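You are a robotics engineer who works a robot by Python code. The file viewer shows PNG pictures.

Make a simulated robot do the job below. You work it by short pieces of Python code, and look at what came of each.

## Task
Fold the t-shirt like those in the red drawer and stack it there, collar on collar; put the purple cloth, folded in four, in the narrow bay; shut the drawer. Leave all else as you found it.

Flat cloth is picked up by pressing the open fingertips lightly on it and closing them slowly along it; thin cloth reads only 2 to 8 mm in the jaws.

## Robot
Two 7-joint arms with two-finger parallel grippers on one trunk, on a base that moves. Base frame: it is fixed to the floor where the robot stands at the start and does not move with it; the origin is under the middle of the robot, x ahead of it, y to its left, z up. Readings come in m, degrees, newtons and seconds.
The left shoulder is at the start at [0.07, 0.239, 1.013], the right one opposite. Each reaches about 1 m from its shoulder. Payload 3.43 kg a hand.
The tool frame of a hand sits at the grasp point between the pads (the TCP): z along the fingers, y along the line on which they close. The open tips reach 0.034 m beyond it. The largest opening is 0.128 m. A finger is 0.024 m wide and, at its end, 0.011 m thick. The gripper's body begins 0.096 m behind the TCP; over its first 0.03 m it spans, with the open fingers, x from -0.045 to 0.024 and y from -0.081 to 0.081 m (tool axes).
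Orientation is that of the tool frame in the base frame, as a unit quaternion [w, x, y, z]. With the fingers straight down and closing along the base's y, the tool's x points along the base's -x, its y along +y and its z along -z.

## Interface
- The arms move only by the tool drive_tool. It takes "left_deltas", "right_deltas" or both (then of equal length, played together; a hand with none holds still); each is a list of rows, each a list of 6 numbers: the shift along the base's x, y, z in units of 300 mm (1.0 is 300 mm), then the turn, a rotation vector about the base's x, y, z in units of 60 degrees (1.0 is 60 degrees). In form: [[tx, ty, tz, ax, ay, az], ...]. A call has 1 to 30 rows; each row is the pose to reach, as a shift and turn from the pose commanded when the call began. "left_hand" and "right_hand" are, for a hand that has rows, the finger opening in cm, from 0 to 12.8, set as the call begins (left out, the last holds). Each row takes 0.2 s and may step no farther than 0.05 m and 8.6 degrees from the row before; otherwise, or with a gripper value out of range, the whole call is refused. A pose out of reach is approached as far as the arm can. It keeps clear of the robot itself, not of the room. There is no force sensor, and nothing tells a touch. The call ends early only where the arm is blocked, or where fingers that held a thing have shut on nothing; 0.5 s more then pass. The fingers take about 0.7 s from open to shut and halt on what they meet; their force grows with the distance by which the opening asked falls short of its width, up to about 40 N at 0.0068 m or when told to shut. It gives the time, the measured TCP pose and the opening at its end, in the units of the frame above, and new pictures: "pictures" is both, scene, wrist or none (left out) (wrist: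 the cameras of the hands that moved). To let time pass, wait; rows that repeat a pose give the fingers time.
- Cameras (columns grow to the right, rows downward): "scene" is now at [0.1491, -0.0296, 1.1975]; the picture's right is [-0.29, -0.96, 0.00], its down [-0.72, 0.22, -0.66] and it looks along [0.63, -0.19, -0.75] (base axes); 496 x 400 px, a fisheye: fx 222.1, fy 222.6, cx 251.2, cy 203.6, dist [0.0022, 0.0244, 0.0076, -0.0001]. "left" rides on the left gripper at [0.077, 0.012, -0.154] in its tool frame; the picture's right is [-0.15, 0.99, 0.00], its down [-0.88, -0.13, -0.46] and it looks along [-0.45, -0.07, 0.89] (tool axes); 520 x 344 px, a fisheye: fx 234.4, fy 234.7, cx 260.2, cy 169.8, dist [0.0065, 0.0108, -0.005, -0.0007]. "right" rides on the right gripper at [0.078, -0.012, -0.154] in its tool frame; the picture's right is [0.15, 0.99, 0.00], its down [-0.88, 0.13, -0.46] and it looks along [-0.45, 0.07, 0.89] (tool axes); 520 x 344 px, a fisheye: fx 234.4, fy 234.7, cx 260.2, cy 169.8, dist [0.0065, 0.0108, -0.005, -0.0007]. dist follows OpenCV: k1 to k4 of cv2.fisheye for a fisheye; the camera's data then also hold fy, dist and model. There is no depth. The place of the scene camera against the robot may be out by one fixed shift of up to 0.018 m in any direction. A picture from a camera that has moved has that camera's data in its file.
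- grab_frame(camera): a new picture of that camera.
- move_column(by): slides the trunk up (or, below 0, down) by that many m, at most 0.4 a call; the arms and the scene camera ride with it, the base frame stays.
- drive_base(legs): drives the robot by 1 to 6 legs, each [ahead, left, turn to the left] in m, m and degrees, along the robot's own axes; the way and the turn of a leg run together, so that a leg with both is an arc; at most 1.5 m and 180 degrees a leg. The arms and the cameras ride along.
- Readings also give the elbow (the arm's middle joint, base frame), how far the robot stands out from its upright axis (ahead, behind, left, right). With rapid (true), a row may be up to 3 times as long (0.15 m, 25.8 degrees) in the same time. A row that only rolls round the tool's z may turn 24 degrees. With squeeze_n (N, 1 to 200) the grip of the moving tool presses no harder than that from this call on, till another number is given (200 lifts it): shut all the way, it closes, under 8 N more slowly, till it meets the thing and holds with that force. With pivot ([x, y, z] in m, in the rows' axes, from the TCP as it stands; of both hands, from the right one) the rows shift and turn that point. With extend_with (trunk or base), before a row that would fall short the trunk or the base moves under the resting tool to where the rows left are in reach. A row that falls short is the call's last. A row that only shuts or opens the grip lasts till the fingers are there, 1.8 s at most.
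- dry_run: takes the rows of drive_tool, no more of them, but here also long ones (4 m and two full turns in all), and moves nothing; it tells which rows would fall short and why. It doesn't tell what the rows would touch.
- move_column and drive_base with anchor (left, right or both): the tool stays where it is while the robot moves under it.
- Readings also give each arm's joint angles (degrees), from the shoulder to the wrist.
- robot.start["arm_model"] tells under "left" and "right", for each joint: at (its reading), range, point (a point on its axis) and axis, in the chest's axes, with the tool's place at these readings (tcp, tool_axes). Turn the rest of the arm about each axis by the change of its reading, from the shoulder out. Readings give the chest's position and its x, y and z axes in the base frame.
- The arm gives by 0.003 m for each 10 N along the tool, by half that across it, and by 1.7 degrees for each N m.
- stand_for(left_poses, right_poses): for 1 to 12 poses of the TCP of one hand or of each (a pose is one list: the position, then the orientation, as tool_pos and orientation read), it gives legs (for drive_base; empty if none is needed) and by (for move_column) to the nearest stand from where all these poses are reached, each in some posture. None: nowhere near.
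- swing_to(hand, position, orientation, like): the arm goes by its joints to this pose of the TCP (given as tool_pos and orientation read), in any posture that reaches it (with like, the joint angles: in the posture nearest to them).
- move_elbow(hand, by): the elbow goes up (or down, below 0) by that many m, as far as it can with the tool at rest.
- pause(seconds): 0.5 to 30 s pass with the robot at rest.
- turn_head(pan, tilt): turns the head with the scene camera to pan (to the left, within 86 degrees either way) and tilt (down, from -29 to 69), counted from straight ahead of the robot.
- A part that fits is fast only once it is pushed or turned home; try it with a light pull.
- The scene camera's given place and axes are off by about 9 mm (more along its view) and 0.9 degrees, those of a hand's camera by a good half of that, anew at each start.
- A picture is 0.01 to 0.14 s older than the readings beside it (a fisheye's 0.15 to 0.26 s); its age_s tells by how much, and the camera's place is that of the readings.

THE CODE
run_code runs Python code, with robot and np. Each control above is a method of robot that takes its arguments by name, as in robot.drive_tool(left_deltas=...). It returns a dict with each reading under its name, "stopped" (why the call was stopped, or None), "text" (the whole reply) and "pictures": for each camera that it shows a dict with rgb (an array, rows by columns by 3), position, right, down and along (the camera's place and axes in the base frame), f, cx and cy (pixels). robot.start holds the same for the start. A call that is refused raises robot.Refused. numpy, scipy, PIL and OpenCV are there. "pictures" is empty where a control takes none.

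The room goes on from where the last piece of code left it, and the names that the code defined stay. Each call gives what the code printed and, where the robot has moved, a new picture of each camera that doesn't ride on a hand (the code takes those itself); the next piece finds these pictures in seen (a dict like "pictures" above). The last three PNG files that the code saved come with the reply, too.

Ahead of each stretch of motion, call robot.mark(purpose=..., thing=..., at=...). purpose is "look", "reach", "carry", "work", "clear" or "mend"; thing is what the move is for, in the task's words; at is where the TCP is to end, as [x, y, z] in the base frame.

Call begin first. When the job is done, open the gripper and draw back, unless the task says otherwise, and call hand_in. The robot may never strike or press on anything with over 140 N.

Request:
begin()

```text
The code runs in /workdir/runs/start0.
t: 0.0
left_tool_pos: [0.702, 0.111, 0.9299]
left_orientation: [0.0, 0.0, 1.0, 0.001]
left_gripper_width: 0.128
left_joint angles: [104.4, 20.2, -91.0, 72.1, 101.6, -97.8, 52.6]
left_elbow: [0.47, 0.357, 1.116]
right_tool_pos: [0.4013, -0.3346, 0.9326]
right_orientation: [-0.001, 0.0, 1.0, 0.0]
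right_gripper_width: 0.128
right_joint angles: [122.5, 67.8, -98.2, 132.9, -66.2, 97.7, -114.2]
right_elbow: [0.234, -0.624, 1.112]
trunk travel left (down, up): [-0.494, 0.446]
robot x, y, heading: [-0.0022, -0.0032, -0.1]
stands out: [0.76, 0.3, 0.43, 0.7]
chest position: [0.004, -0.0012, 1.0131]
chest axes: [[1.0, 0.0, -0.0039], [0.0, 1.0, 0.0011], [0.0039, -0.0011, 1.0]]
head pan, tilt: [-16.7, 48.7]
at 0 s; pictures: scene
```

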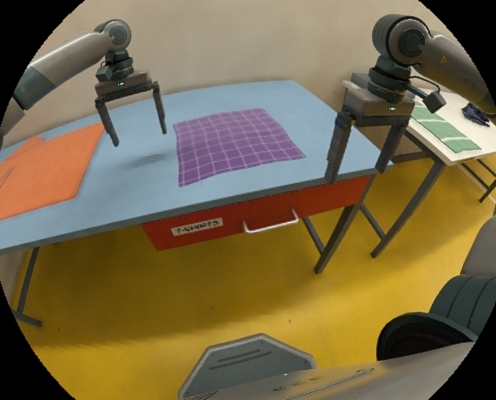

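```python
import numpy as np, cv2, json
from PIL import Image
print(robot.start.keys())
for k,v in robot.start.items():
    if k not in('pictures','text'): print(k, v)
p=robot.start['pictures']['scene']
print({k:(v if k!='rgb' else v.shape) for k,v in p.items()})
def save(p,name,s=2,crop=None):
    im=p['rgb'] if isinstance(p,dict) else p
    if crop: im=im[crop[1]:crop[3],crop[0]:crop[2]]
    im=cv2.resize(im,None,fx=s,fy=s,interpolation=cv2.INTER_CUBIC)
    Image.fromarray(im).save(name)
save(p,'s0.png',3)
l=robot.grab_frame(camera='left'); r=robot.grab_frame(camera='right')
print(l.keys())
save(l['pictures']['left'],'l0.png'); save(r['pictures']['right'],'r0.png')
```

```text
dict_keys(['stopped', 'text', 't', 'left_tool_pos', 'left_orientation', 'left_gripper_width', 'left_joint angles', 'left_elbow', 'right_tool_pos', 'right_orientation', 'right_gripper_width', 'right_joint angles', 'right_elbow', 'trunk travel left (down, up)', 'robot x, y, heading', 'stands out', 'chest position', 'chest axes', 'head pan, tilt', 'pictures', 'arm_model'])
stopped None
t 0.0
left_tool_pos [0.702, 0.111, 0.9299]
left_orientation [0.0, 0.0, 1.0, 0.001]
left_gripper_width 0.128
left_joint angles [104.4, 20.2, -91.0, 72.1, 101.6, -97.8, 52.6]
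left_elbow [0.47, 0.357, 1.116]
right_tool_pos [0.4013, -0.3346, 0.9326]
right_orientation [-0.001, 0.0, 1.0, 0.0]
right_gripper_width 0.128
right_joint angles [122.5, 67.8, -98.2, 132.9, -66.2, 97.7, -114.2]
right_elbow [0.234, -0.624, 1.112]
trunk travel left (down, up) [-0.494, 0.446]
robot x, y, heading [-0.0022, -0.0032, -0.1]
stands out [0.76, 0.3, 0.43, 0.7]
chest position [0.004, -0.0012, 1.0131]
chest axes [[1.0, 0.0, -0.0039], [0.0, 1.0, 0.0011], [0.0039, -0.0011, 1.0]]
head pan, tilt [-16.7, 48.7]
arm_model {'left': {'at': [104.42, 20.22, -90.98, 72.14, 101.57, -97.81, 52.6], 'range': [[-66.0, 170.0], [-23.0, 147.0], [-147.0, 147.0], [2.0, 144.0], [-164.0, 164.0], [-115.0, 115.0], [-172.0, 172.0]], 'point': [[0.066, 0.1644, 0.0004], [0.066, 0.2406, 0.0003], [0.1827, 0.285, 0.0308], [0.466, 0.3582, 0.1042], [0.5555, 0.2935, 0.126], [0.693, 0.1134, 0.1583], [0.6934, 0.1134, 0.1033]], 'axis': [[0.0, -1.0, 0.0011], [-0.2528, 0.0011, 0.9675], [-0.9079, -0.3459, -0.2369], [0.2471, 0.0149, -0.9689], [-0.6007, 0.7869, -0.1411], [-0.7944, -0.6074, -0.0049], [-0.0071, 0.0012, 1.0]], 'slides': [False, False, False, False, False, False, False], 'tcp': [0.6947, 0.1131, -0.0777], 'tool_axes': [[-1.0, -0.0001, -0.0071], [0.0, 1.0, -0.0012], [0.0071, -0.0012, -1.0]]}, 'right': {'at': [122.48, 67.84, -98.16, 132.95, -66.23, 97.69, -114.19], 'range': [[-66.0, 170.0], [-23.0, 147.0], [-147.0, 147.0], [2.0, 144.0], [-164.0, 164.0], [-115.0, 115.0], [-172.0, 172.0]], 'point': [[0.066, -0.1621, 0.0008], [0.066, -0.2383, 0.0009], [0.1068, -0.3573, 0.0272], [0.2297, -0.6227, 0.1009], [0.2997, -0.5391, 0.1287], [0.3923, -0.3321, 0.1597], [0.3927, -0.3322, 0.1047]], 'axis': [[0.0, -1.0, 0.0011], [0.5404, -0.001, -0.8414], [0.3174, -0.9259, 0.2049], [-0.4242, 0.0546, 0.9039], [0.4045, 0.9045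, 0.1352], [-0.9124, 0.4091, -0.007], [0.0069, -0.0016, -1.0]], 'slides': [False, False, False, False, False, False, False], 'tcp': [0.3939, -0.3325, -0.0763], 'tool_axes': [[-1.0, -0.0006, -0.0069], [-0.0006, 1.0, -0.0016], [0.0069, -0.0016, -1.0]]}}
{'position': array([ 0.1491, -0.0296,  1.1975]), 'right': array([-0.2867, -0.958 ,  0.    ]), 'down': array([-0.7227,  0.2163, -0.6564]), 'along': array([ 0.6288, -0.1882, -0.7544]), 'f': 222.1, 'cx': 251.2, 'cy': 203.6, 'fy': 222.6, 'dist': array([ 0.0022,  0.0244,  0.0076, -0.0001]), 'model': 'fisheye', 'age_s': 0.181, 'rgb': (400, 496, 3)}
dict_keys(['stopped', 'text', 'taken', 'pictures'])
at 0 s; pictures: s0.png, l0.png, r0.png
```

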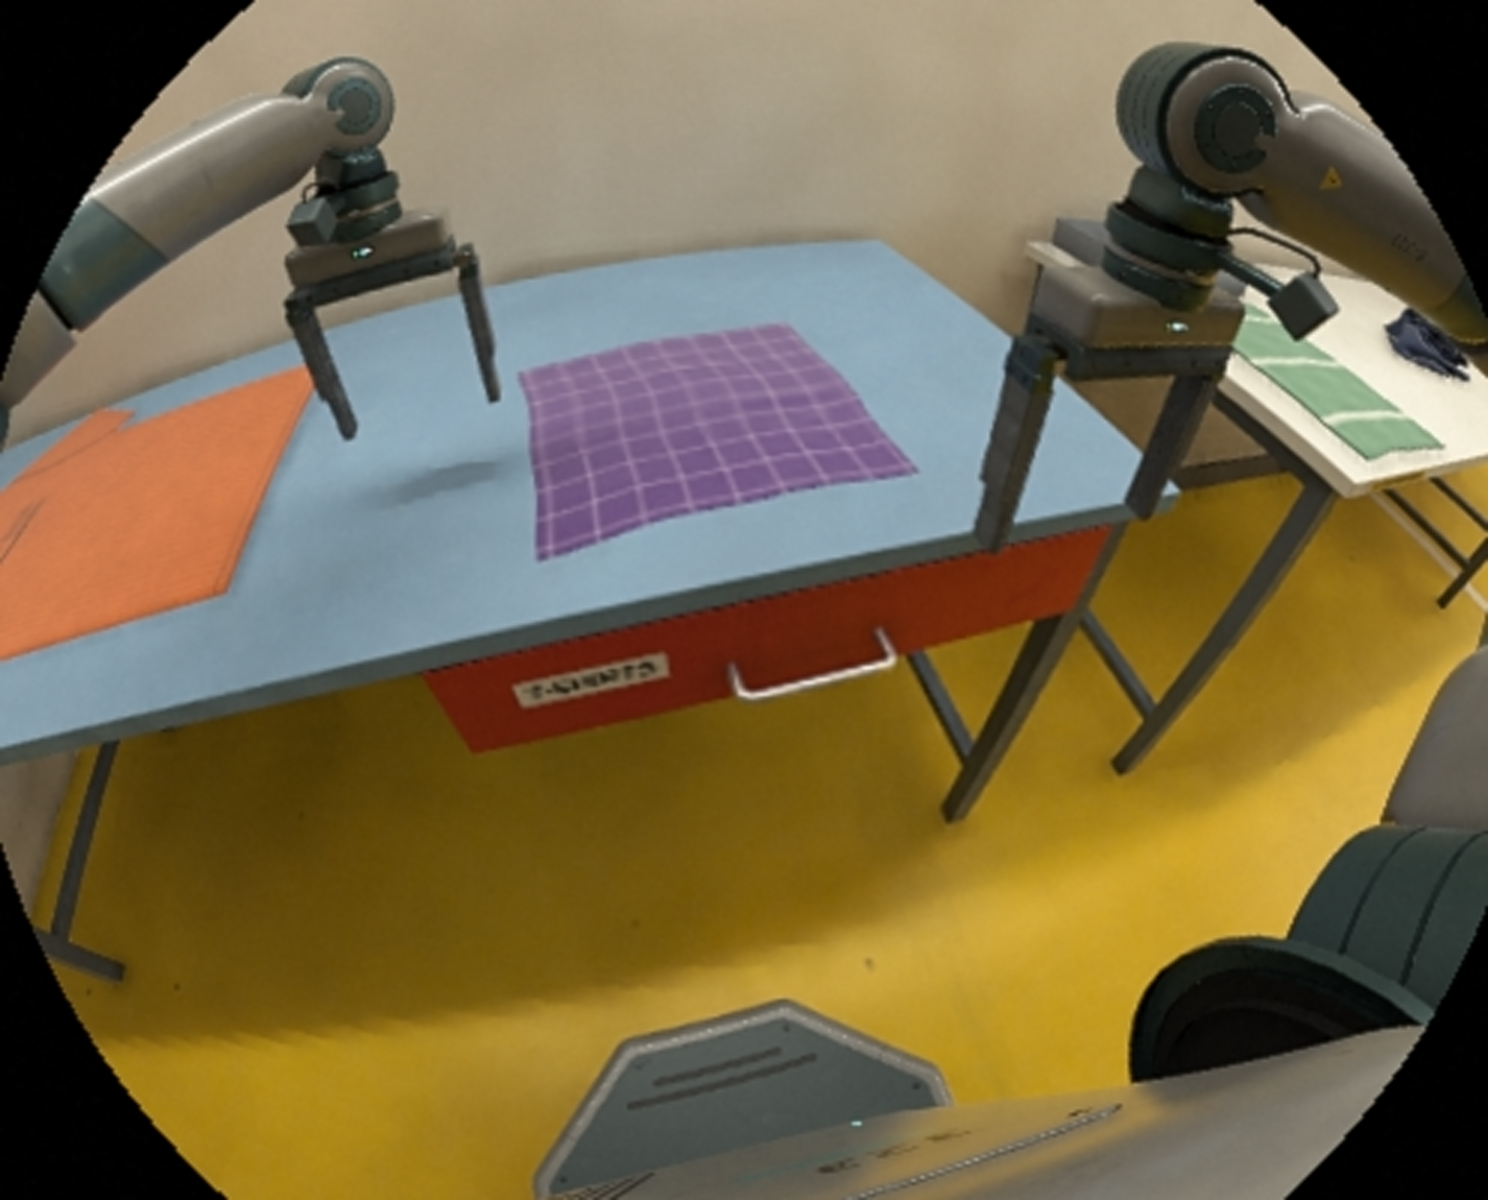

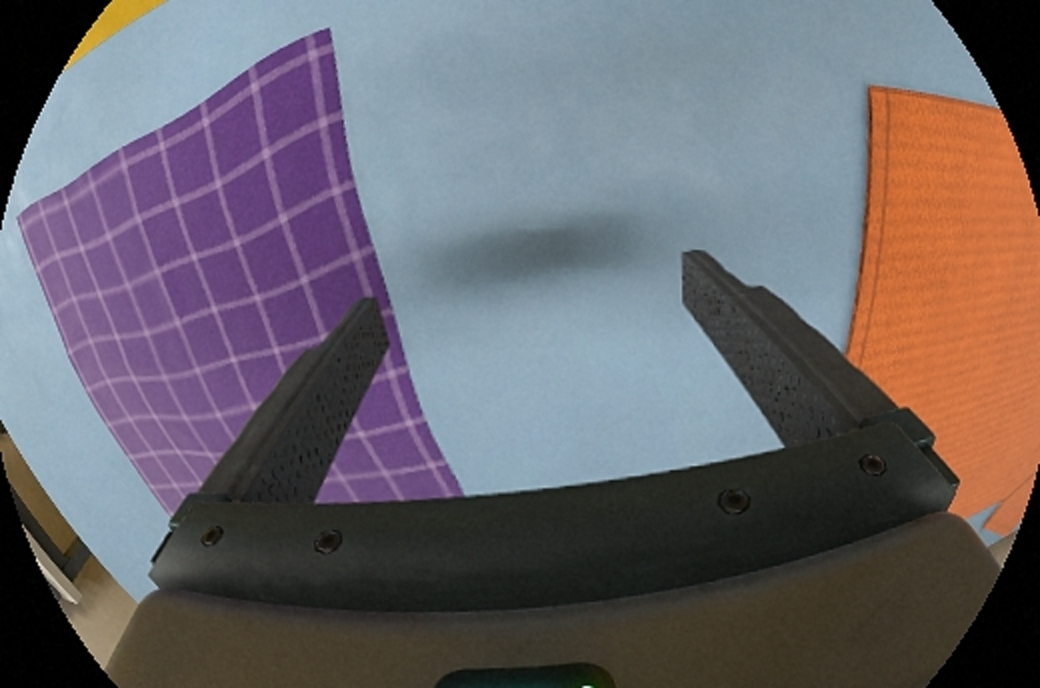

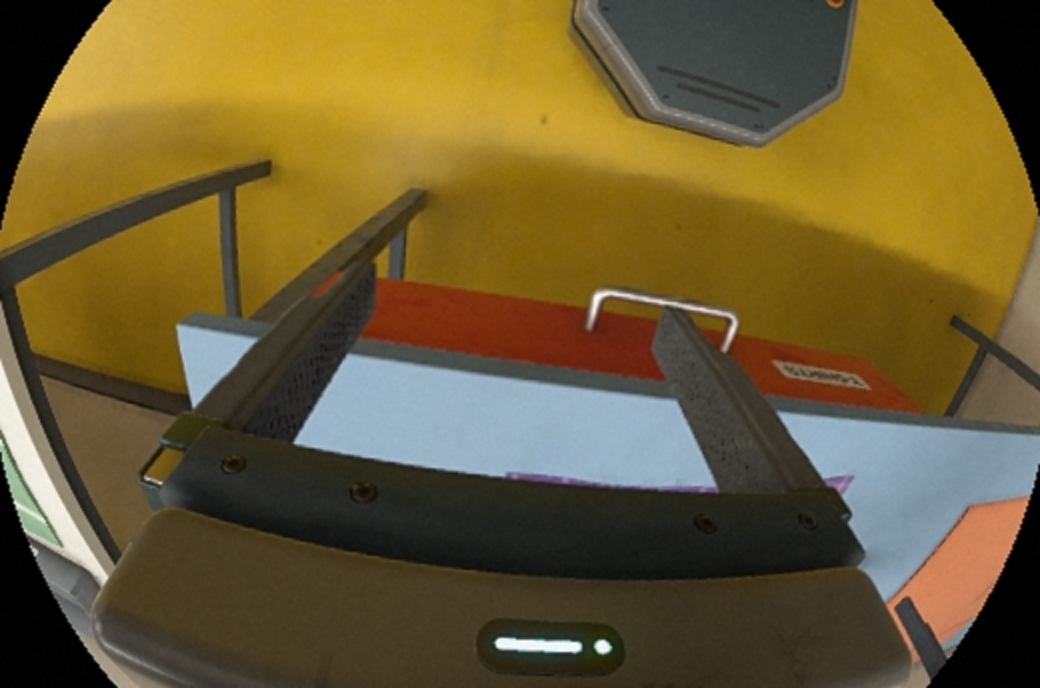

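```python
from scipy.spatial.transform import Rotation as Rot
from scipy.optimize import least_squares
def ray(p,u,v):
    x=(u-p['cx'])/p['f']; y=(v-p['cy'])/p.get('fy',p['f'])
    rd=np.hypot(x,y); k=p['dist']; th=rd
    for _ in range(20):
        f=th*(1+k[0]*th**2+k[1]*th**4+k[2]*th**6+k[3]*th**8)-rd
        df=1+3*k[0]*th**2+5*k[1]*th**4+7*k[2]*th**6+9*k[3]*th**8
        th-=f/df
    s=np.sin(th)/max(rd,1e-9)
    d=x*s*np.array(p['right'])+y*s*np.array(p['down'])+np.cos(th)*np.array(p['along'])
    return np.array(p['position']),d/np.linalg.norm(d)
def proj(p,P):
    P=np.asarray(P,float); d=P-np.array(p['position'])
    x=d@np.array(p['right']);y=d@np.array(p['down']);z=d@np.array(p['along'])
    r=np.hypot(x,y); th=np.arctan2(r,z); k=p['dist']
    rd=th*(1+k[0]*th**2+k[1]*th**4+k[2]*th**6+k[3]*th**8)
    r=np.maximum(r,1e-9)
    return np.stack([p['cx']+p['f']*rd*x/r, p['cy']+p.get('fy',p['f'])*rd*y/r],-1)
def onz(p,u,v,z):
    o,d=ray(p,u,v); return o+d*(z-o[2])/d[2]
def tri(obs):
    A=np.zeros((3,3));b=np.zeros(3);rs=[]
    for p,u,v in obs:
        o,d=ray(p,u,v); M=np.eye(3)-np.outer(d,d); A+=M;b+=M@o;rs.append((o,d))
    X=np.linalg.solve(A,b)
    return X.round(4),[round(float(np.linalg.norm(np.cross(X-o,d))),4) for o,d in rs]
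def ortho(p,z,xr,yr,res=0.001,grid=0.05):
    # top view: up = +x, left = +y
    xs=np.arange(xr[1],xr[0],-res); ys=np.arange(yr[1],yr[0],-res)
    X,Y=np.meshgrid(xs,ys,indexing='ij')
    uv=proj(p,np.stack([X,Y,np.full_like(X,z)],-1)).astype(np.float32)
    im=cv2.remap(p['rgb'],uv[...,0],uv[...,1],cv2.INTER_CUBIC).copy()
    if grid:
        ov=im.copy()
        for x in np.arange(np.ceil(xr[0]/grid)*grid,xr[1],grid):
            r=int(round((xr[1]-x)/res)); cv2.line(ov,(0,r),(im.shape[1],r),(255,255,255),1)
        for y in np.arange(np.ceil(yr[0]/grid)*grid,yr[1],grid):
            c=int(round((yr[1]-y)/res)); cv2.line(ov,(c,0),(c,im.shape[0]),(255,255,255),1)
        im=cv2.addWeighted(im,0.75,ov,0.25,0)
        for x in np.arange(np.ceil(xr[0]/grid)*grid,xr[1],grid):
            r=int(round((xr[1]-x)/res)); cv2.putText(im,'%.2f'%x,(2,r-2),0,0.4,(0,0,0),1)
        for y in np.arange(np.ceil(yr[0]/grid)*grid,yr[1],grid):
            c=int(round((yr[1]-y)/res)); cv2.putText(im,'%.2f'%y,(c-16,12),0,0.38,(0,0,0),1)
    return im
S0=p; L0=l['pictures']['left']; R0=r['pictures']['right']
def s3(u,v,s=3): return ((u+.5)/s-.5,(v+.5)/s-.5)
print('cloth NL',tri([(S0,*s3(538,561)),(L0,*s3(329,28,2)),(R0,*s3(853,476,2))]))
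print('cloth NR',tri([(S0,*s3(918,470)),(L0,*s3(17,217,2)),(R0,*s3(506,473,2))]))
print('shirt hem near',tri([(S0,*s3(226,593)),(L0,*s3(869,85,2)),(R0,*s3(970,506,2))]))
print('table corner',tri([(S0,*s3(1178,492)),(R0,*s3(177,324,2))]))
print('handle L',tri([(S0,*s3(745,696)),(R0,*s3(735,316,2))]))
print('handle R',tri([(S0,*s3(892,661)),(R0,*s3(599,293,2))]))
print('handle L base',tri([(S0,*s3(732,666)),(R0,*s3(724,349,2))]))
print('handle R base',tri([(S0,*s3(879,631)),(R0,*s3(590,329,2))]))
print('drawer LB',tri([(S0,*s3(474,752)),(R0,*s3(864,359,2))]))
```

```text
cloth NL (array([0.5569, 0.0268, 0.8237]), [0.0081, 0.0061, 0.0091])
cloth NR (array([ 0.5733, -0.318 ,  0.8264]), [0.007, 0.003, 0.0048])
shirt hem near (array([0.6179, 0.344 , 0.8251]), [0.0091, 0.0081, 0.0125])
table corner (array([ 0.4645, -0.5568,  0.853 ]), [0.0014, 0.0014])
handle L (array([ 0.463 , -0.1165,  0.7061]), [0.0033, 0.0033])
handle R (array([ 0.4595, -0.256 ,  0.71  ]), [0.0016, 0.0016])
handle L base (array([ 0.4999, -0.1145,  0.7038]), [0.003, 0.003])
handle R base (array([ 0.4938, -0.2572,  0.7129]), [0.0018, 0.0018])
drawer LB (array([0.5134, 0.152 , 0.6386]), [0.0036, 0.0036])
at 0 s; pictures: none, as the robot has not moved
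```

```python
robot.mark(purpose="look",thing="t-shirt",at=[0.702,0.111,0.93])
o=robot.turn_head(pan=35,tilt=40)
S1=o['pictures']['scene']; print(o['text'])
save(S1,'s1.png',3)
Image.fromarray(ortho(S1,0.82,(0.35,1.35),(-0.1,1.3))).save('o1.png')
```

```text
t: 1.6
left_tool_pos: [0.7023, 0.1111, 0.93]
left_orientation: [-0.001, 0.0, 1.0, 0.001]
left_gripper_width: 0.128
left_joint angles: [104.4, 20.1, -91.0, 72.0, 101.6, -97.9, 52.5]
left_elbow: [0.471, 0.356, 1.116]
right_tool_pos: [0.4013, -0.3346, 0.9323]
right_orientation: [-0.001, 0.0, 1.0, 0.001]
right_gripper_width: 0.128
right_joint angles: [122.4, 67.9, -98.2, 132.9, -66.2, 97.7, -114.2]
right_elbow: [0.234, -0.624, 1.112]
trunk travel left (down, up): [-0.494, 0.446]
robot x, y, heading: [-0.0022, -0.0032, -0.1]
stands out: [0.76, 0.3, 0.43, 0.7]
chest position: [0.004, -0.0011, 1.0131]
chest axes: [[1.0, 0.0, -0.0039], [0.0, 1.0, 0.0011], [0.0039, -0.0011, 1.0]]
head pan, tilt: [35.0, 39.9]
at 2 s; pictures: scene, s1.png, o1.png
```

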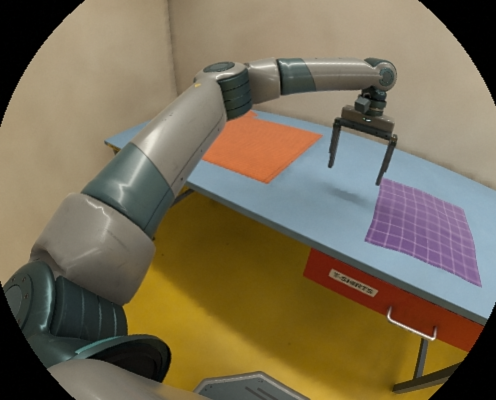

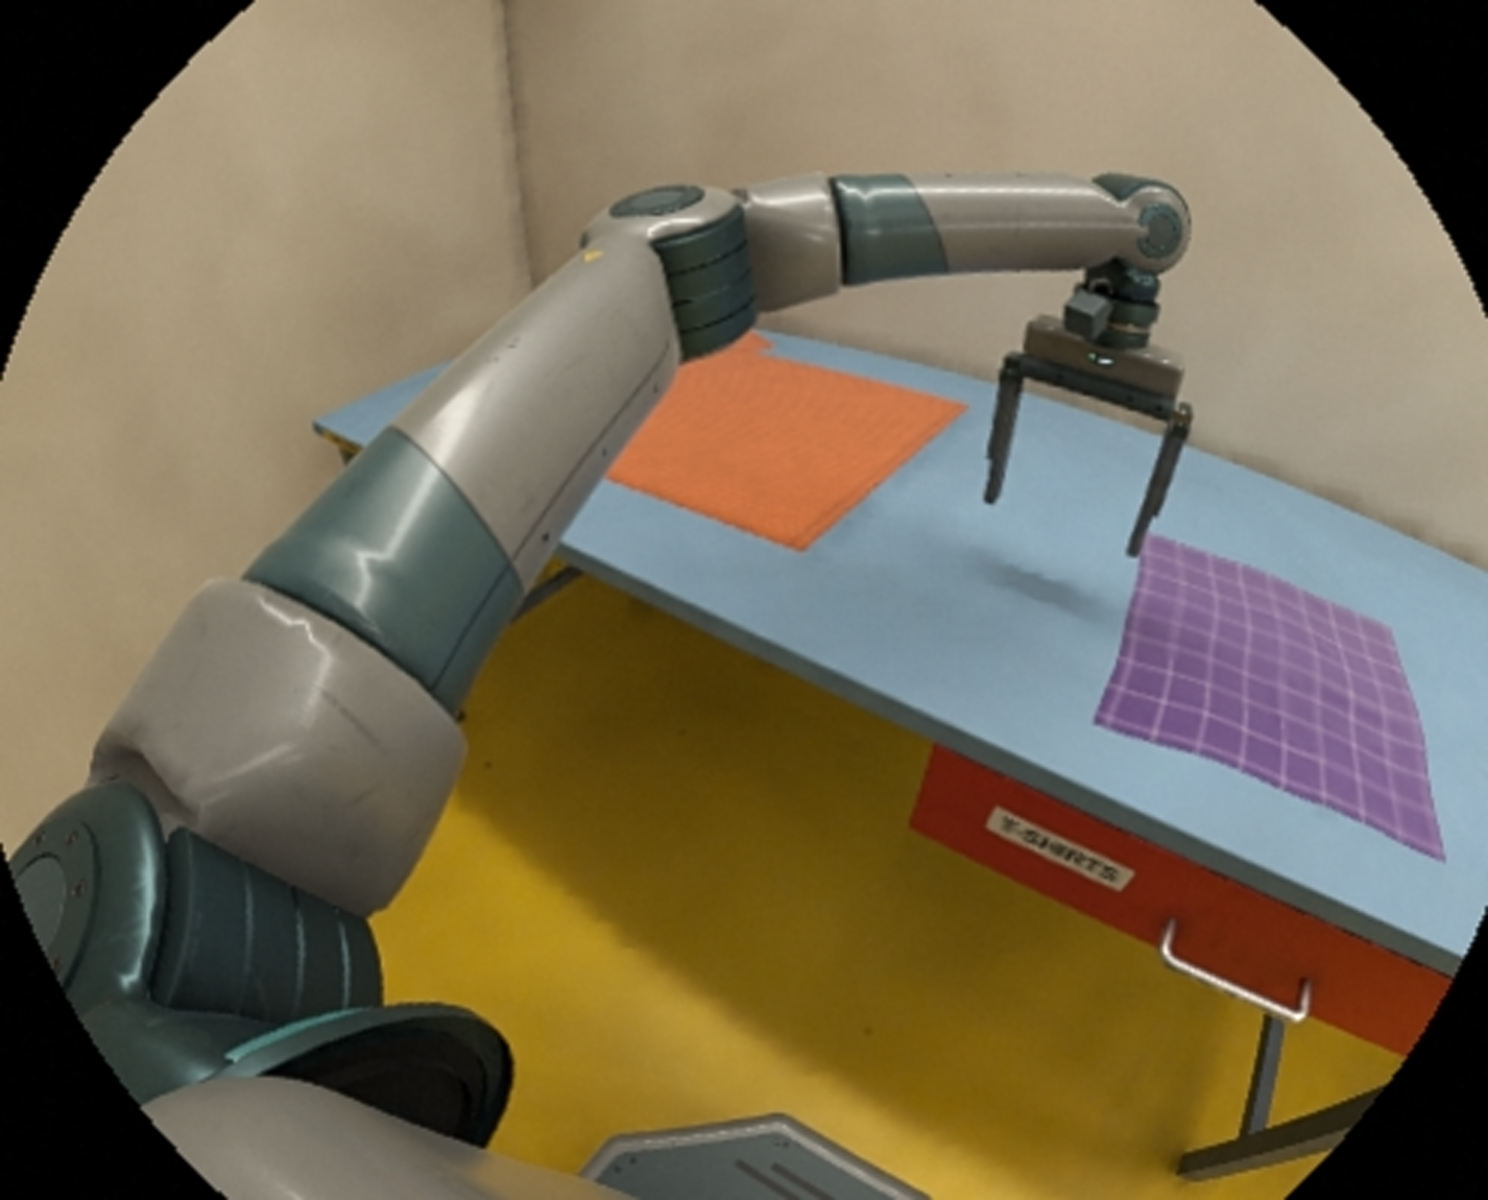

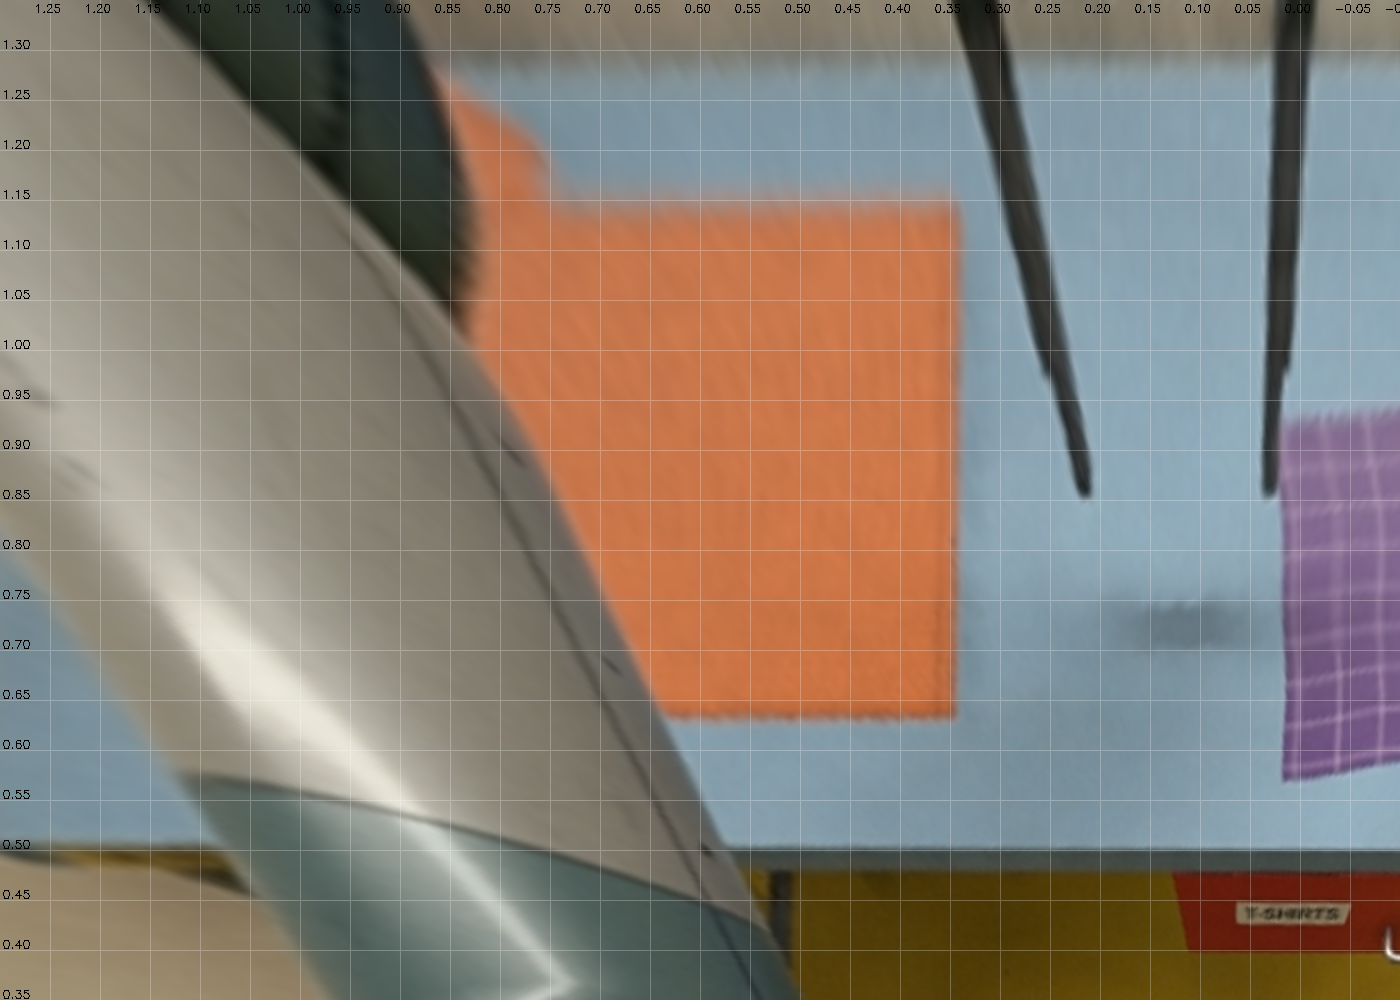

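```python
def Rq(q): return Rot.from_quat([q[1],q[2],q[3],q[0]])
def qR(R):
    q=R.as_quat(); return [float(q[3]),float(q[0]),float(q[1]),float(q[2])]
def tipcorners(o,h,w=None):
    P=np.array(o[h+'_tool_pos']);R=Rq(o[h+'_orientation']); w=o[h+'_gripper_width'] if w is None else w
    out=[]
    for s in(1,-1):
        out.append(np.array([P+R.apply([a,s*(w/2+b),0.034]) for a,b in((.012,0),(.012,.011),(-.012,.011),(-.012,0))]))
    return out
def zoom(p,c,half=16,s=12,polys=(),pts=()):
    x0=int(round(c[0]))-half;y0=int(round(c[1]))-half
    im=cv2.copyMakeBorder(p['rgb'],60,60,60,60,cv2.BORDER_CONSTANT)[y0+60:y0+60+2*half,x0+60:x0+60+2*half]
    im=cv2.resize(im,None,fx=s,fy=s,interpolation=cv2.INTER_CUBIC).copy()
    f=lambda uv:((np.asarray(uv)-[x0,y0]+.5)*s-.5)
    for P in polys: cv2.polylines(im,[f(proj(p,P)).round().astype(np.int32)],True,(255,0,0),1)
    for q in pts: cv2.drawMarker(im,tuple(int(t) for t in f(q).round()),(0,255,0),cv2.MARKER_CROSS,10,1)
    for t in range(0,2*half):
        if (x0+t)%5==0: cv2.line(im,(int((t+.5)*s),0),(int((t+.5)*s),6),(255,255,0),1); cv2.putText(im,str(x0+t),(int((t+.5)*s)-12,18),0,0.4,(255,255,0),1)
        if (y0+t)%5==0: cv2.line(im,(0,int((t+.5)*s)),(6,int((t+.5)*s)),(255,255,0),1); cv2.putText(im,str(y0+t),(8,int((t+.5)*s)+4),0,0.4,(255,255,0),1)
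    return im
def tile(ims,n=4):
    while len(ims)%n: ims=ims+[np.zeros_like(ims[0])]
    return np.vstack([np.hstack(ims[i:i+n]) for i in range(0,len(ims),n)])
st=robot.start
ims=[]
for p_,h in((S0,'left'),(S0,'right'),(S1,'left'),(L0,'left'),(R0,'right')):
    for T in tipcorners(st,h):
        ims.append(zoom(p_,proj(p_,T.mean(0)),polys=[T]))
Image.fromarray(tile(ims)).save('tips.png')
```

```text
at 2 s; pictures: tips.png
```

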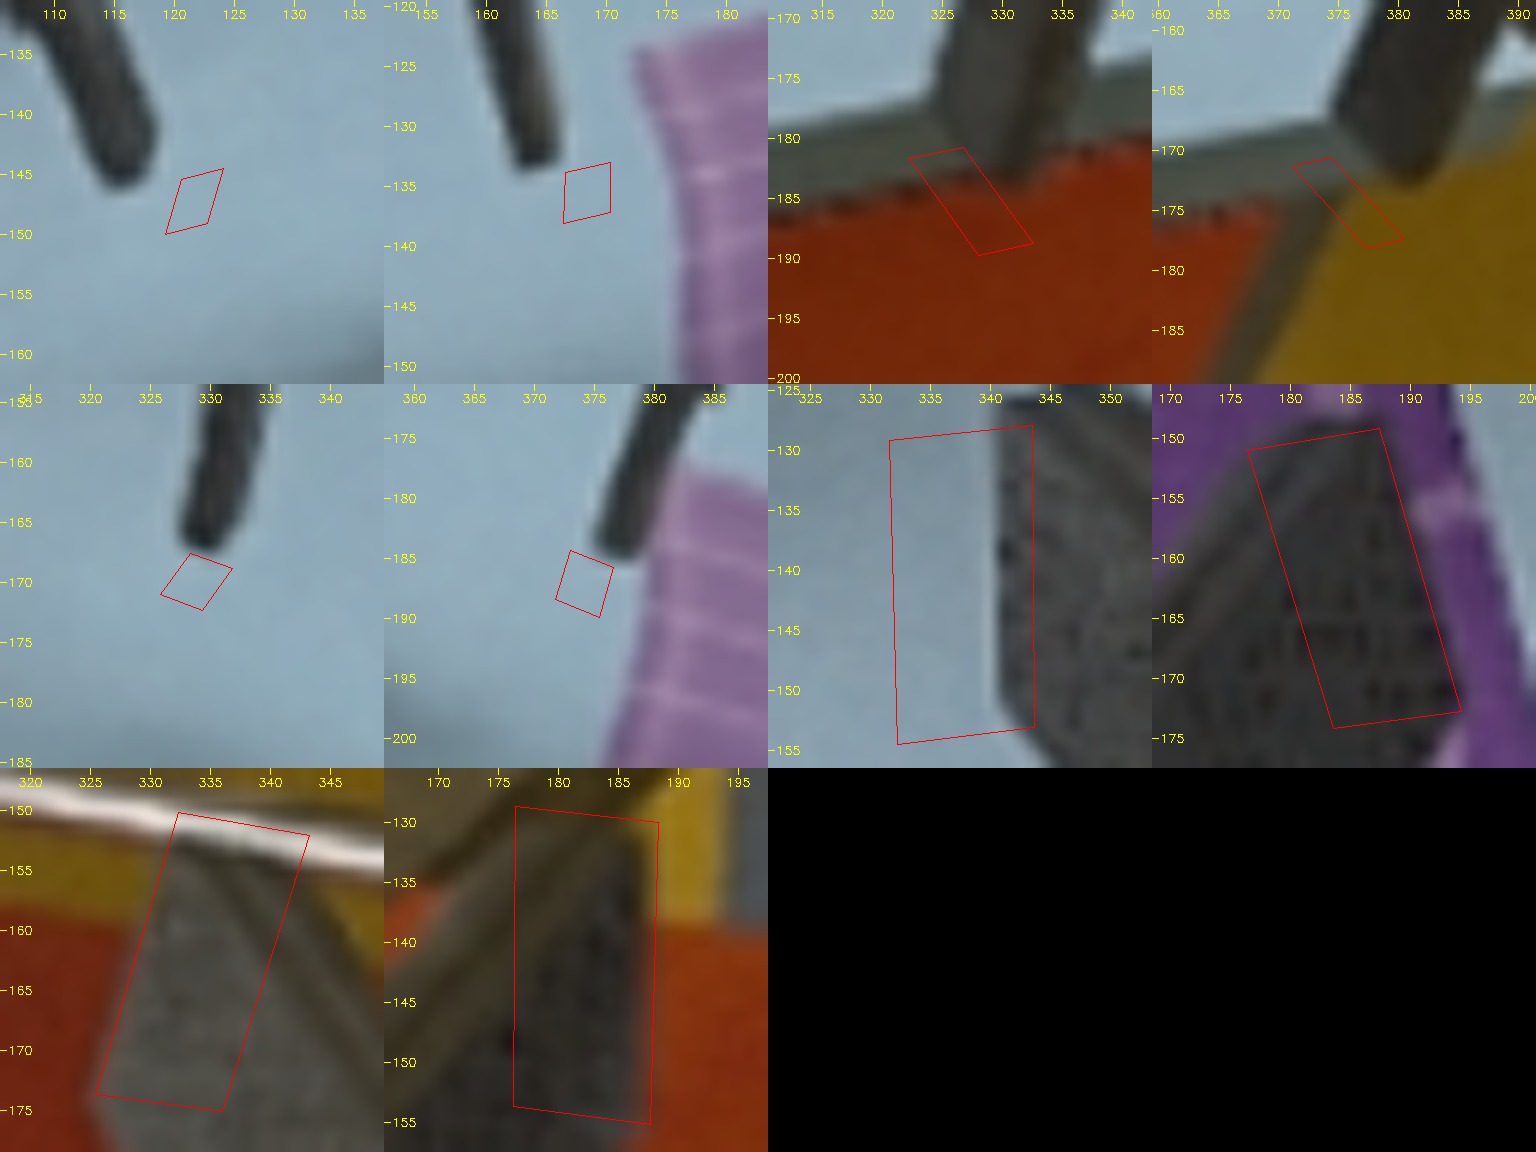

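```python
feat={'cNL':[('S0',179,186.5),('S1',364.5,240.5),('L0',164.2,13.8),('R0',426,237.8)],
'cNR':[('S0',305.7,156.3),('S1',481.5,286.7),('L0',8.2,108.2),('R0',252.7,236.2)],
'hemN':[('S0',75,197.3),('S1',267.7,183),('L0',434.2,42.2),('R0',484.7,252.7)],
'dLB':[('S0',157.7,250.3),('S1',302.7,275.3),('R0',431.7,179.2)],
'hL':[('S0',248,231.7),('S1',389,319),('R0',367.2,157.7)],
'hR':[('S0',297,220),('S1',433,338.7),('R0',299.2,146.2)],
'tc':[('S0',392.3,163.7),('R0',88.2,161.7)],
'spot':[('S0',289.5,321),('S1',289,343),('R0',271.7,59.7)]}
PIC={'S0':S0,'S1':S1,'L0':L0,'R0':R0}
ims=[]
for k,v in feat.items():
    for n,u,w in v:
        im=zoom(PIC[n],(u,w),half=12,s=10,pts=[(u,w)]); cv2.putText(im,k+n,(60,230),0,0.6,(255,255,255),1); ims.append(im)
Image.fromarray(tile(ims,6)).save('f.png')
```

```text
at 2 s; pictures: f.png
```

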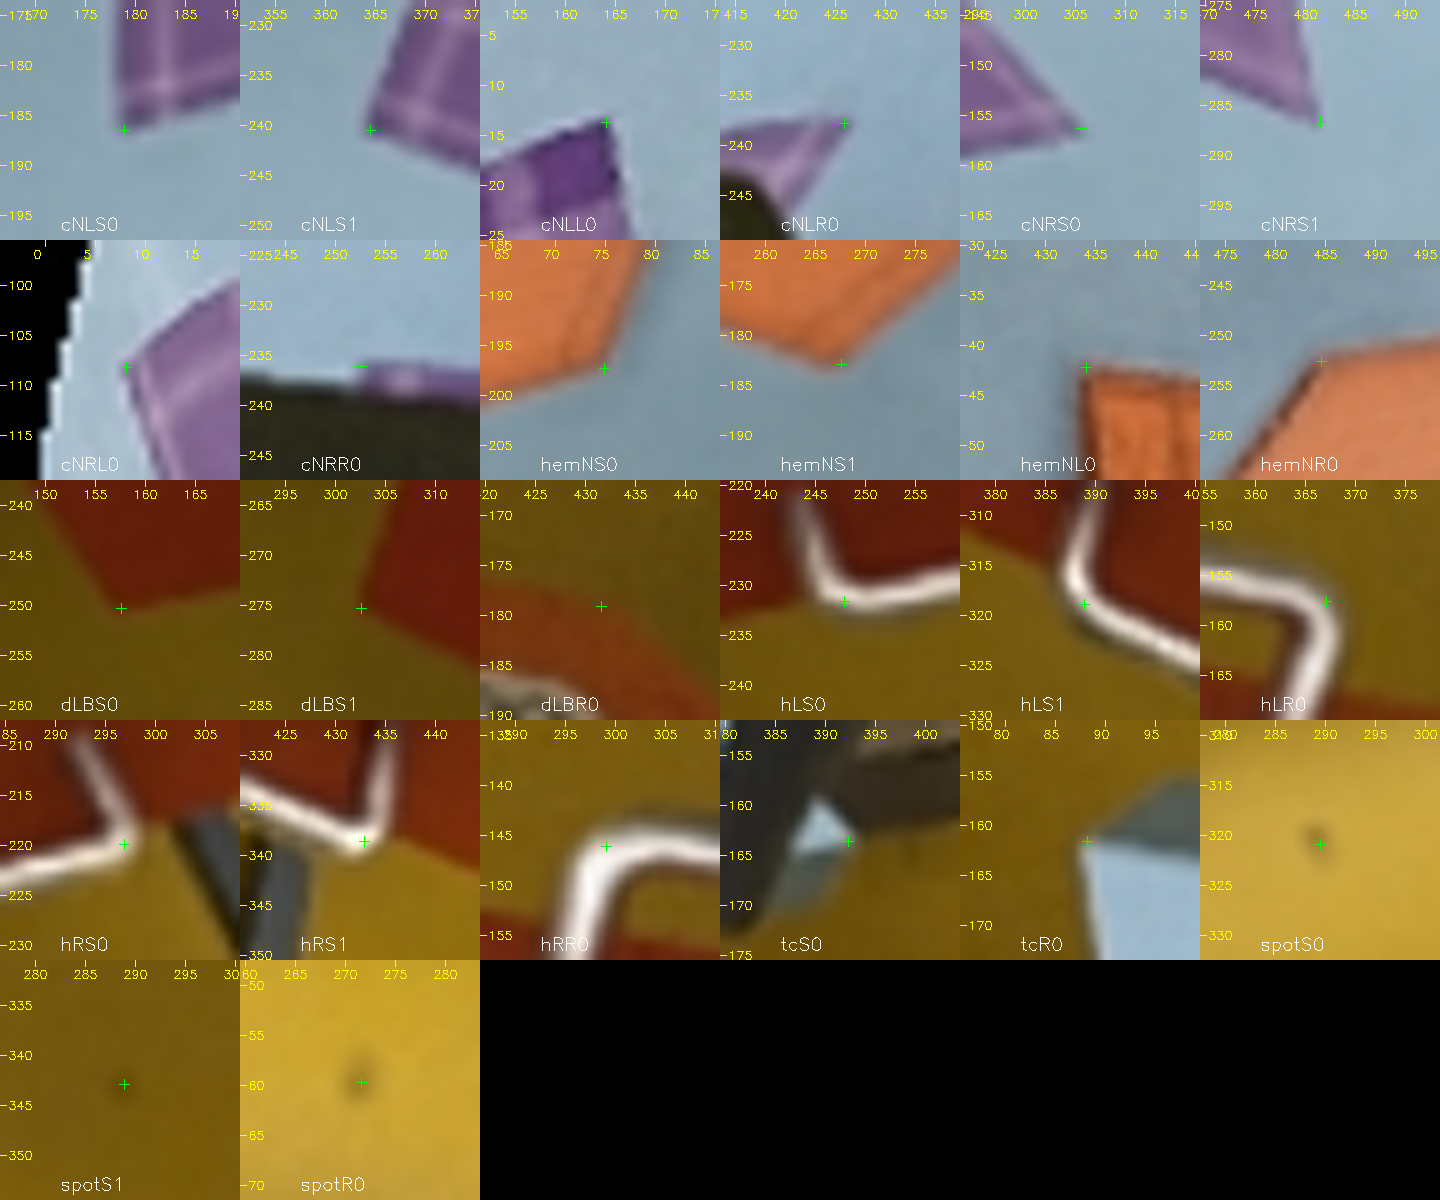

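```python
feat={'cNL':[('S0',178.5,186.6),('S1',364.2,240.8),('L0',164.4,13.2),('R0',427,237.2)],
'cNR':[('S0',306.2,156.5),('S1',481.6,287.4),('L0',8.0,108.2),('R0',252.2,235.8)],
'hemN':[('S0',75,197.3),('S1',267.4,183.8),('L0',433.6,42.0),('R0',484.2,252.4)],
'dLB':[('S0',157.7,250.8),('S1',302.2,275.6),('R0',431.7,178.8)],
'hL':[('S0',246.3,231.8),('S1',387,318.5),('R0',368.0,157.3)],
'hR':[('S0',298.2,219.4),('S1',433.8,340),('R0',297.6,145.3)],
'spot':[('S0',289.1,320.6),('S1',288.7,343),('R0',271.4,59.7)]}
def tp(o,h,l): return np.array(o[h+'_tool_pos'])+Rq(o[h+'_orientation']).apply(l)
known=[('S0',tp(st,'left',[.012,.0695,.034]),115.5,146.3),('S0',tp(st,'left',[.012,-.0695,.034]),164.3,133.7),
('S0',tp(st,'right',[.012,.0695,.034]),331,183.8),('S0',tp(st,'right',[.012,-.0695,.034]),381.3,172.7),
('S1',tp(st,'left',[.012,.0695,.034]),329.3,167.6),('S1',tp(st,'left',[.012,-.0695,.034]),377,185.3),
('L0',tp(st,'left',[.012,.064,.034]),340.6,126.3),('L0',tp(st,'left',[-.012,.064,.034]),340.6,151.3),('L0',tp(st,'left',[.012,-.064,.034]),187.8,148.2),('L0',tp(st,'left',[-.012,-.064,.034]),194.3,171.5),
('R0',tp(st,'right',[.012,.064,.034]),332,151.5),('R0',tp(st,'right',[-.012,.064,.034]),324.8,174.3),('R0',tp(st,'right',[.012,-.064,.034]),187.3,131.5),('R0',tp(st,'right',[-.012,-.064,.034]),187.3,155)]
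onplane={'cNL','cNR','hemN'}; floor={'spot'}
CAL=np.zeros(21)
def corr(p,cam,c=None,yaw=0):
    c=CAL if c is None else c
    i={'S':0,'L':6,'R':12}[cam]
    M=np.array([p['right'],p['down'],p['along']]).T
    M2=M@Rot.from_rotvec(c[i:i+3]).as_matrix()
    q=dict(p); q['position']=np.array(p['position'])+M@c[i+3:i+6]+(Rot.from_euler('z',yaw,degrees=True).apply(c[18:21]) if cam=='S' else 0)
    q['right'],q['down'],q['along']=M2.T
    return q
def BA(verbose=True):
    global CAL
    names=list(feat); X0=np.array([tri([(corr(PIC[n],n[0]),u,v) for n,u,v in feat[k]])[0] for k in names])
    def res(x):
        c=x[:21]; zt=x[21]; X=x[22:].reshape(-1,3); r=[]
        PC={n:corr(PIC[n],n[0],c) for n in PIC}
        for k,P in zip(names,X):
            for n,u,v in feat[k]: r+=list((proj(PC[n],P)-[u,v])/0.6)
            if k in onplane: r.append((P[2]-zt)/0.001)
            if k in floor: r.append(P[2]/0.003)
        for n,P,u,v in known: r+=list((proj(PC[n],P)-[u,v])/0.9)
        sig=np.array([.01]*3+[.005,.005,.009]+([.006]*3+[.003,.003,.006])*2+[.008]*3)
        return np.r_[r,c/sig]
    s=least_squares(res,np.r_[CAL,0.82,X0.ravel()],loss='soft_l1',f_scale=2)
    CAL=s.x[:21]; cov=np.linalg.inv(s.jac.T@s.jac); sd=np.sqrt(np.diag(cov))
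    X=dict(zip(names,s.x[22:].reshape(-1,3)))
    if verbose:
        print('cost',s.cost,len(s.fun)); print(CAL.round(4)); print('zt',s.x[21],sd[21])
        for i,k in enumerate(names): print(k,X[k].round(4),sd[22+3*i:25+3*i].round(4),[(n,(proj(corr(PIC[n],n[0]),X[k])-[u,v]).round(1).tolist()) for n,u,v in feat[k]])
        print([(n,(proj(corr(PIC[n],n[0]),P)-[u,v]).round(1).tolist()) for n,P,u,v in known])
    return X,s.x[21]
X,ZT=BA()
a=corr(S0,'S');b=corr(R0,'R')
print('hLb',tri([(a,*s3(732,666)),(b,*s3(724,349,2))]),'hRb',tri([(a,*s3(879,631)),(b,*s3(590,329,2))]))
print('corner',onz(b,88.2,161.7,ZT))
Image.fromarray(ortho(a,ZT,(0.4,1.35),(-0.7,0.7))).save('o0.png')
```

```text
cost 373.764681516805 101
[-0.0043 -0.0027  0.0044  0.0033 -0.0012  0.02    0.     -0.0093  0.0048
 -0.0021  0.0009  0.0111  0.0015  0.011  -0.0009 -0.0017 -0.0004 -0.
 -0.0058 -0.002  -0.0043]
zt 0.8196869474955204 0.0013998277924328448
cNL [0.5556 0.0246 0.8194] [0.001  0.0008 0.0013] [('S0', [-0.2, -0.1]), ('S1', [-0.3, -0.0]), ('L0', [-0.2, -0.0]), ('R0', [-0.0, 0.1])]
cNR [ 0.5724 -0.3189  0.8195] [0.0015 0.001  0.0014] [('S0', [-0.1, -0.2]), ('S1', [-0.5, 0.5]), ('L0', [-0.2, -0.2]), ('R0', [-0.2, 0.5])]
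hemN [0.6173 0.3352 0.8201] [0.0012 0.0017 0.0016] [('S0', [0.2, 0.2]), ('S1', [-0.0, -0.3]), ('L0', [-0.0, 0.2]), ('R0', [-0.1, -0.7])]
dLB [0.498  0.1355 0.656 ] [0.0023 0.0019 0.0035] [('S0', [-0.1, 0.0]), ('S1', [0.1, -0.2]), ('R0', [-0.0, -0.2])]
hL [ 0.4559 -0.1156  0.7103] [0.0016 0.0013 0.0024] [('S0', [0.7, 0.3]), ('S1', [-0.3, -0.1]), ('R0', [0.1, 0.4])]
hR [ 0.4544 -0.2576  0.7102] [0.0016 0.001  0.0025] [('S0', [0.2, -0.2]), ('S1', [-0.2, -0.4]), ('R0', [-0.0, -0.3])]
spot [ 0.3146 -0.2799 -0.0023] [0.0039 0.0042 0.0033] [('S0', [-1.1, -0.5]), ('S1', [44.4, 63.8]), ('R0', [1.5, 0.0])]
[('S0', [0.1, -0.3]), ('S0', [-0.5, -0.4]), ('S0', [0.1, 0.6]), ('S0', [0.3, 0.1]), ('S1', [0.3, -0.2]), ('S1', [0.1, -0.2]), ('L0', [-0.7, -0.7]), ('L0', [-0.1, 1.0]), ('L0', [0.1, -0.8]), ('L0', [1.0, 0.7]), ('R0', [-0.4, -0.3]), ('R0', [-0.2, 0.2]), ('R0', [0.4, -0.9]), ('R0', [-0.4, 0.9])]
hLb (array([ 0.4916, -0.1164,  0.709 ]), [0.0008, 0.0008]) hRb (array([ 0.4899, -0.2553,  0.7101]), [0.0015, 0.0015])
corner [ 0.48189119 -0.58332619  0.81968695]
at 2 s; pictures: o0.png
```

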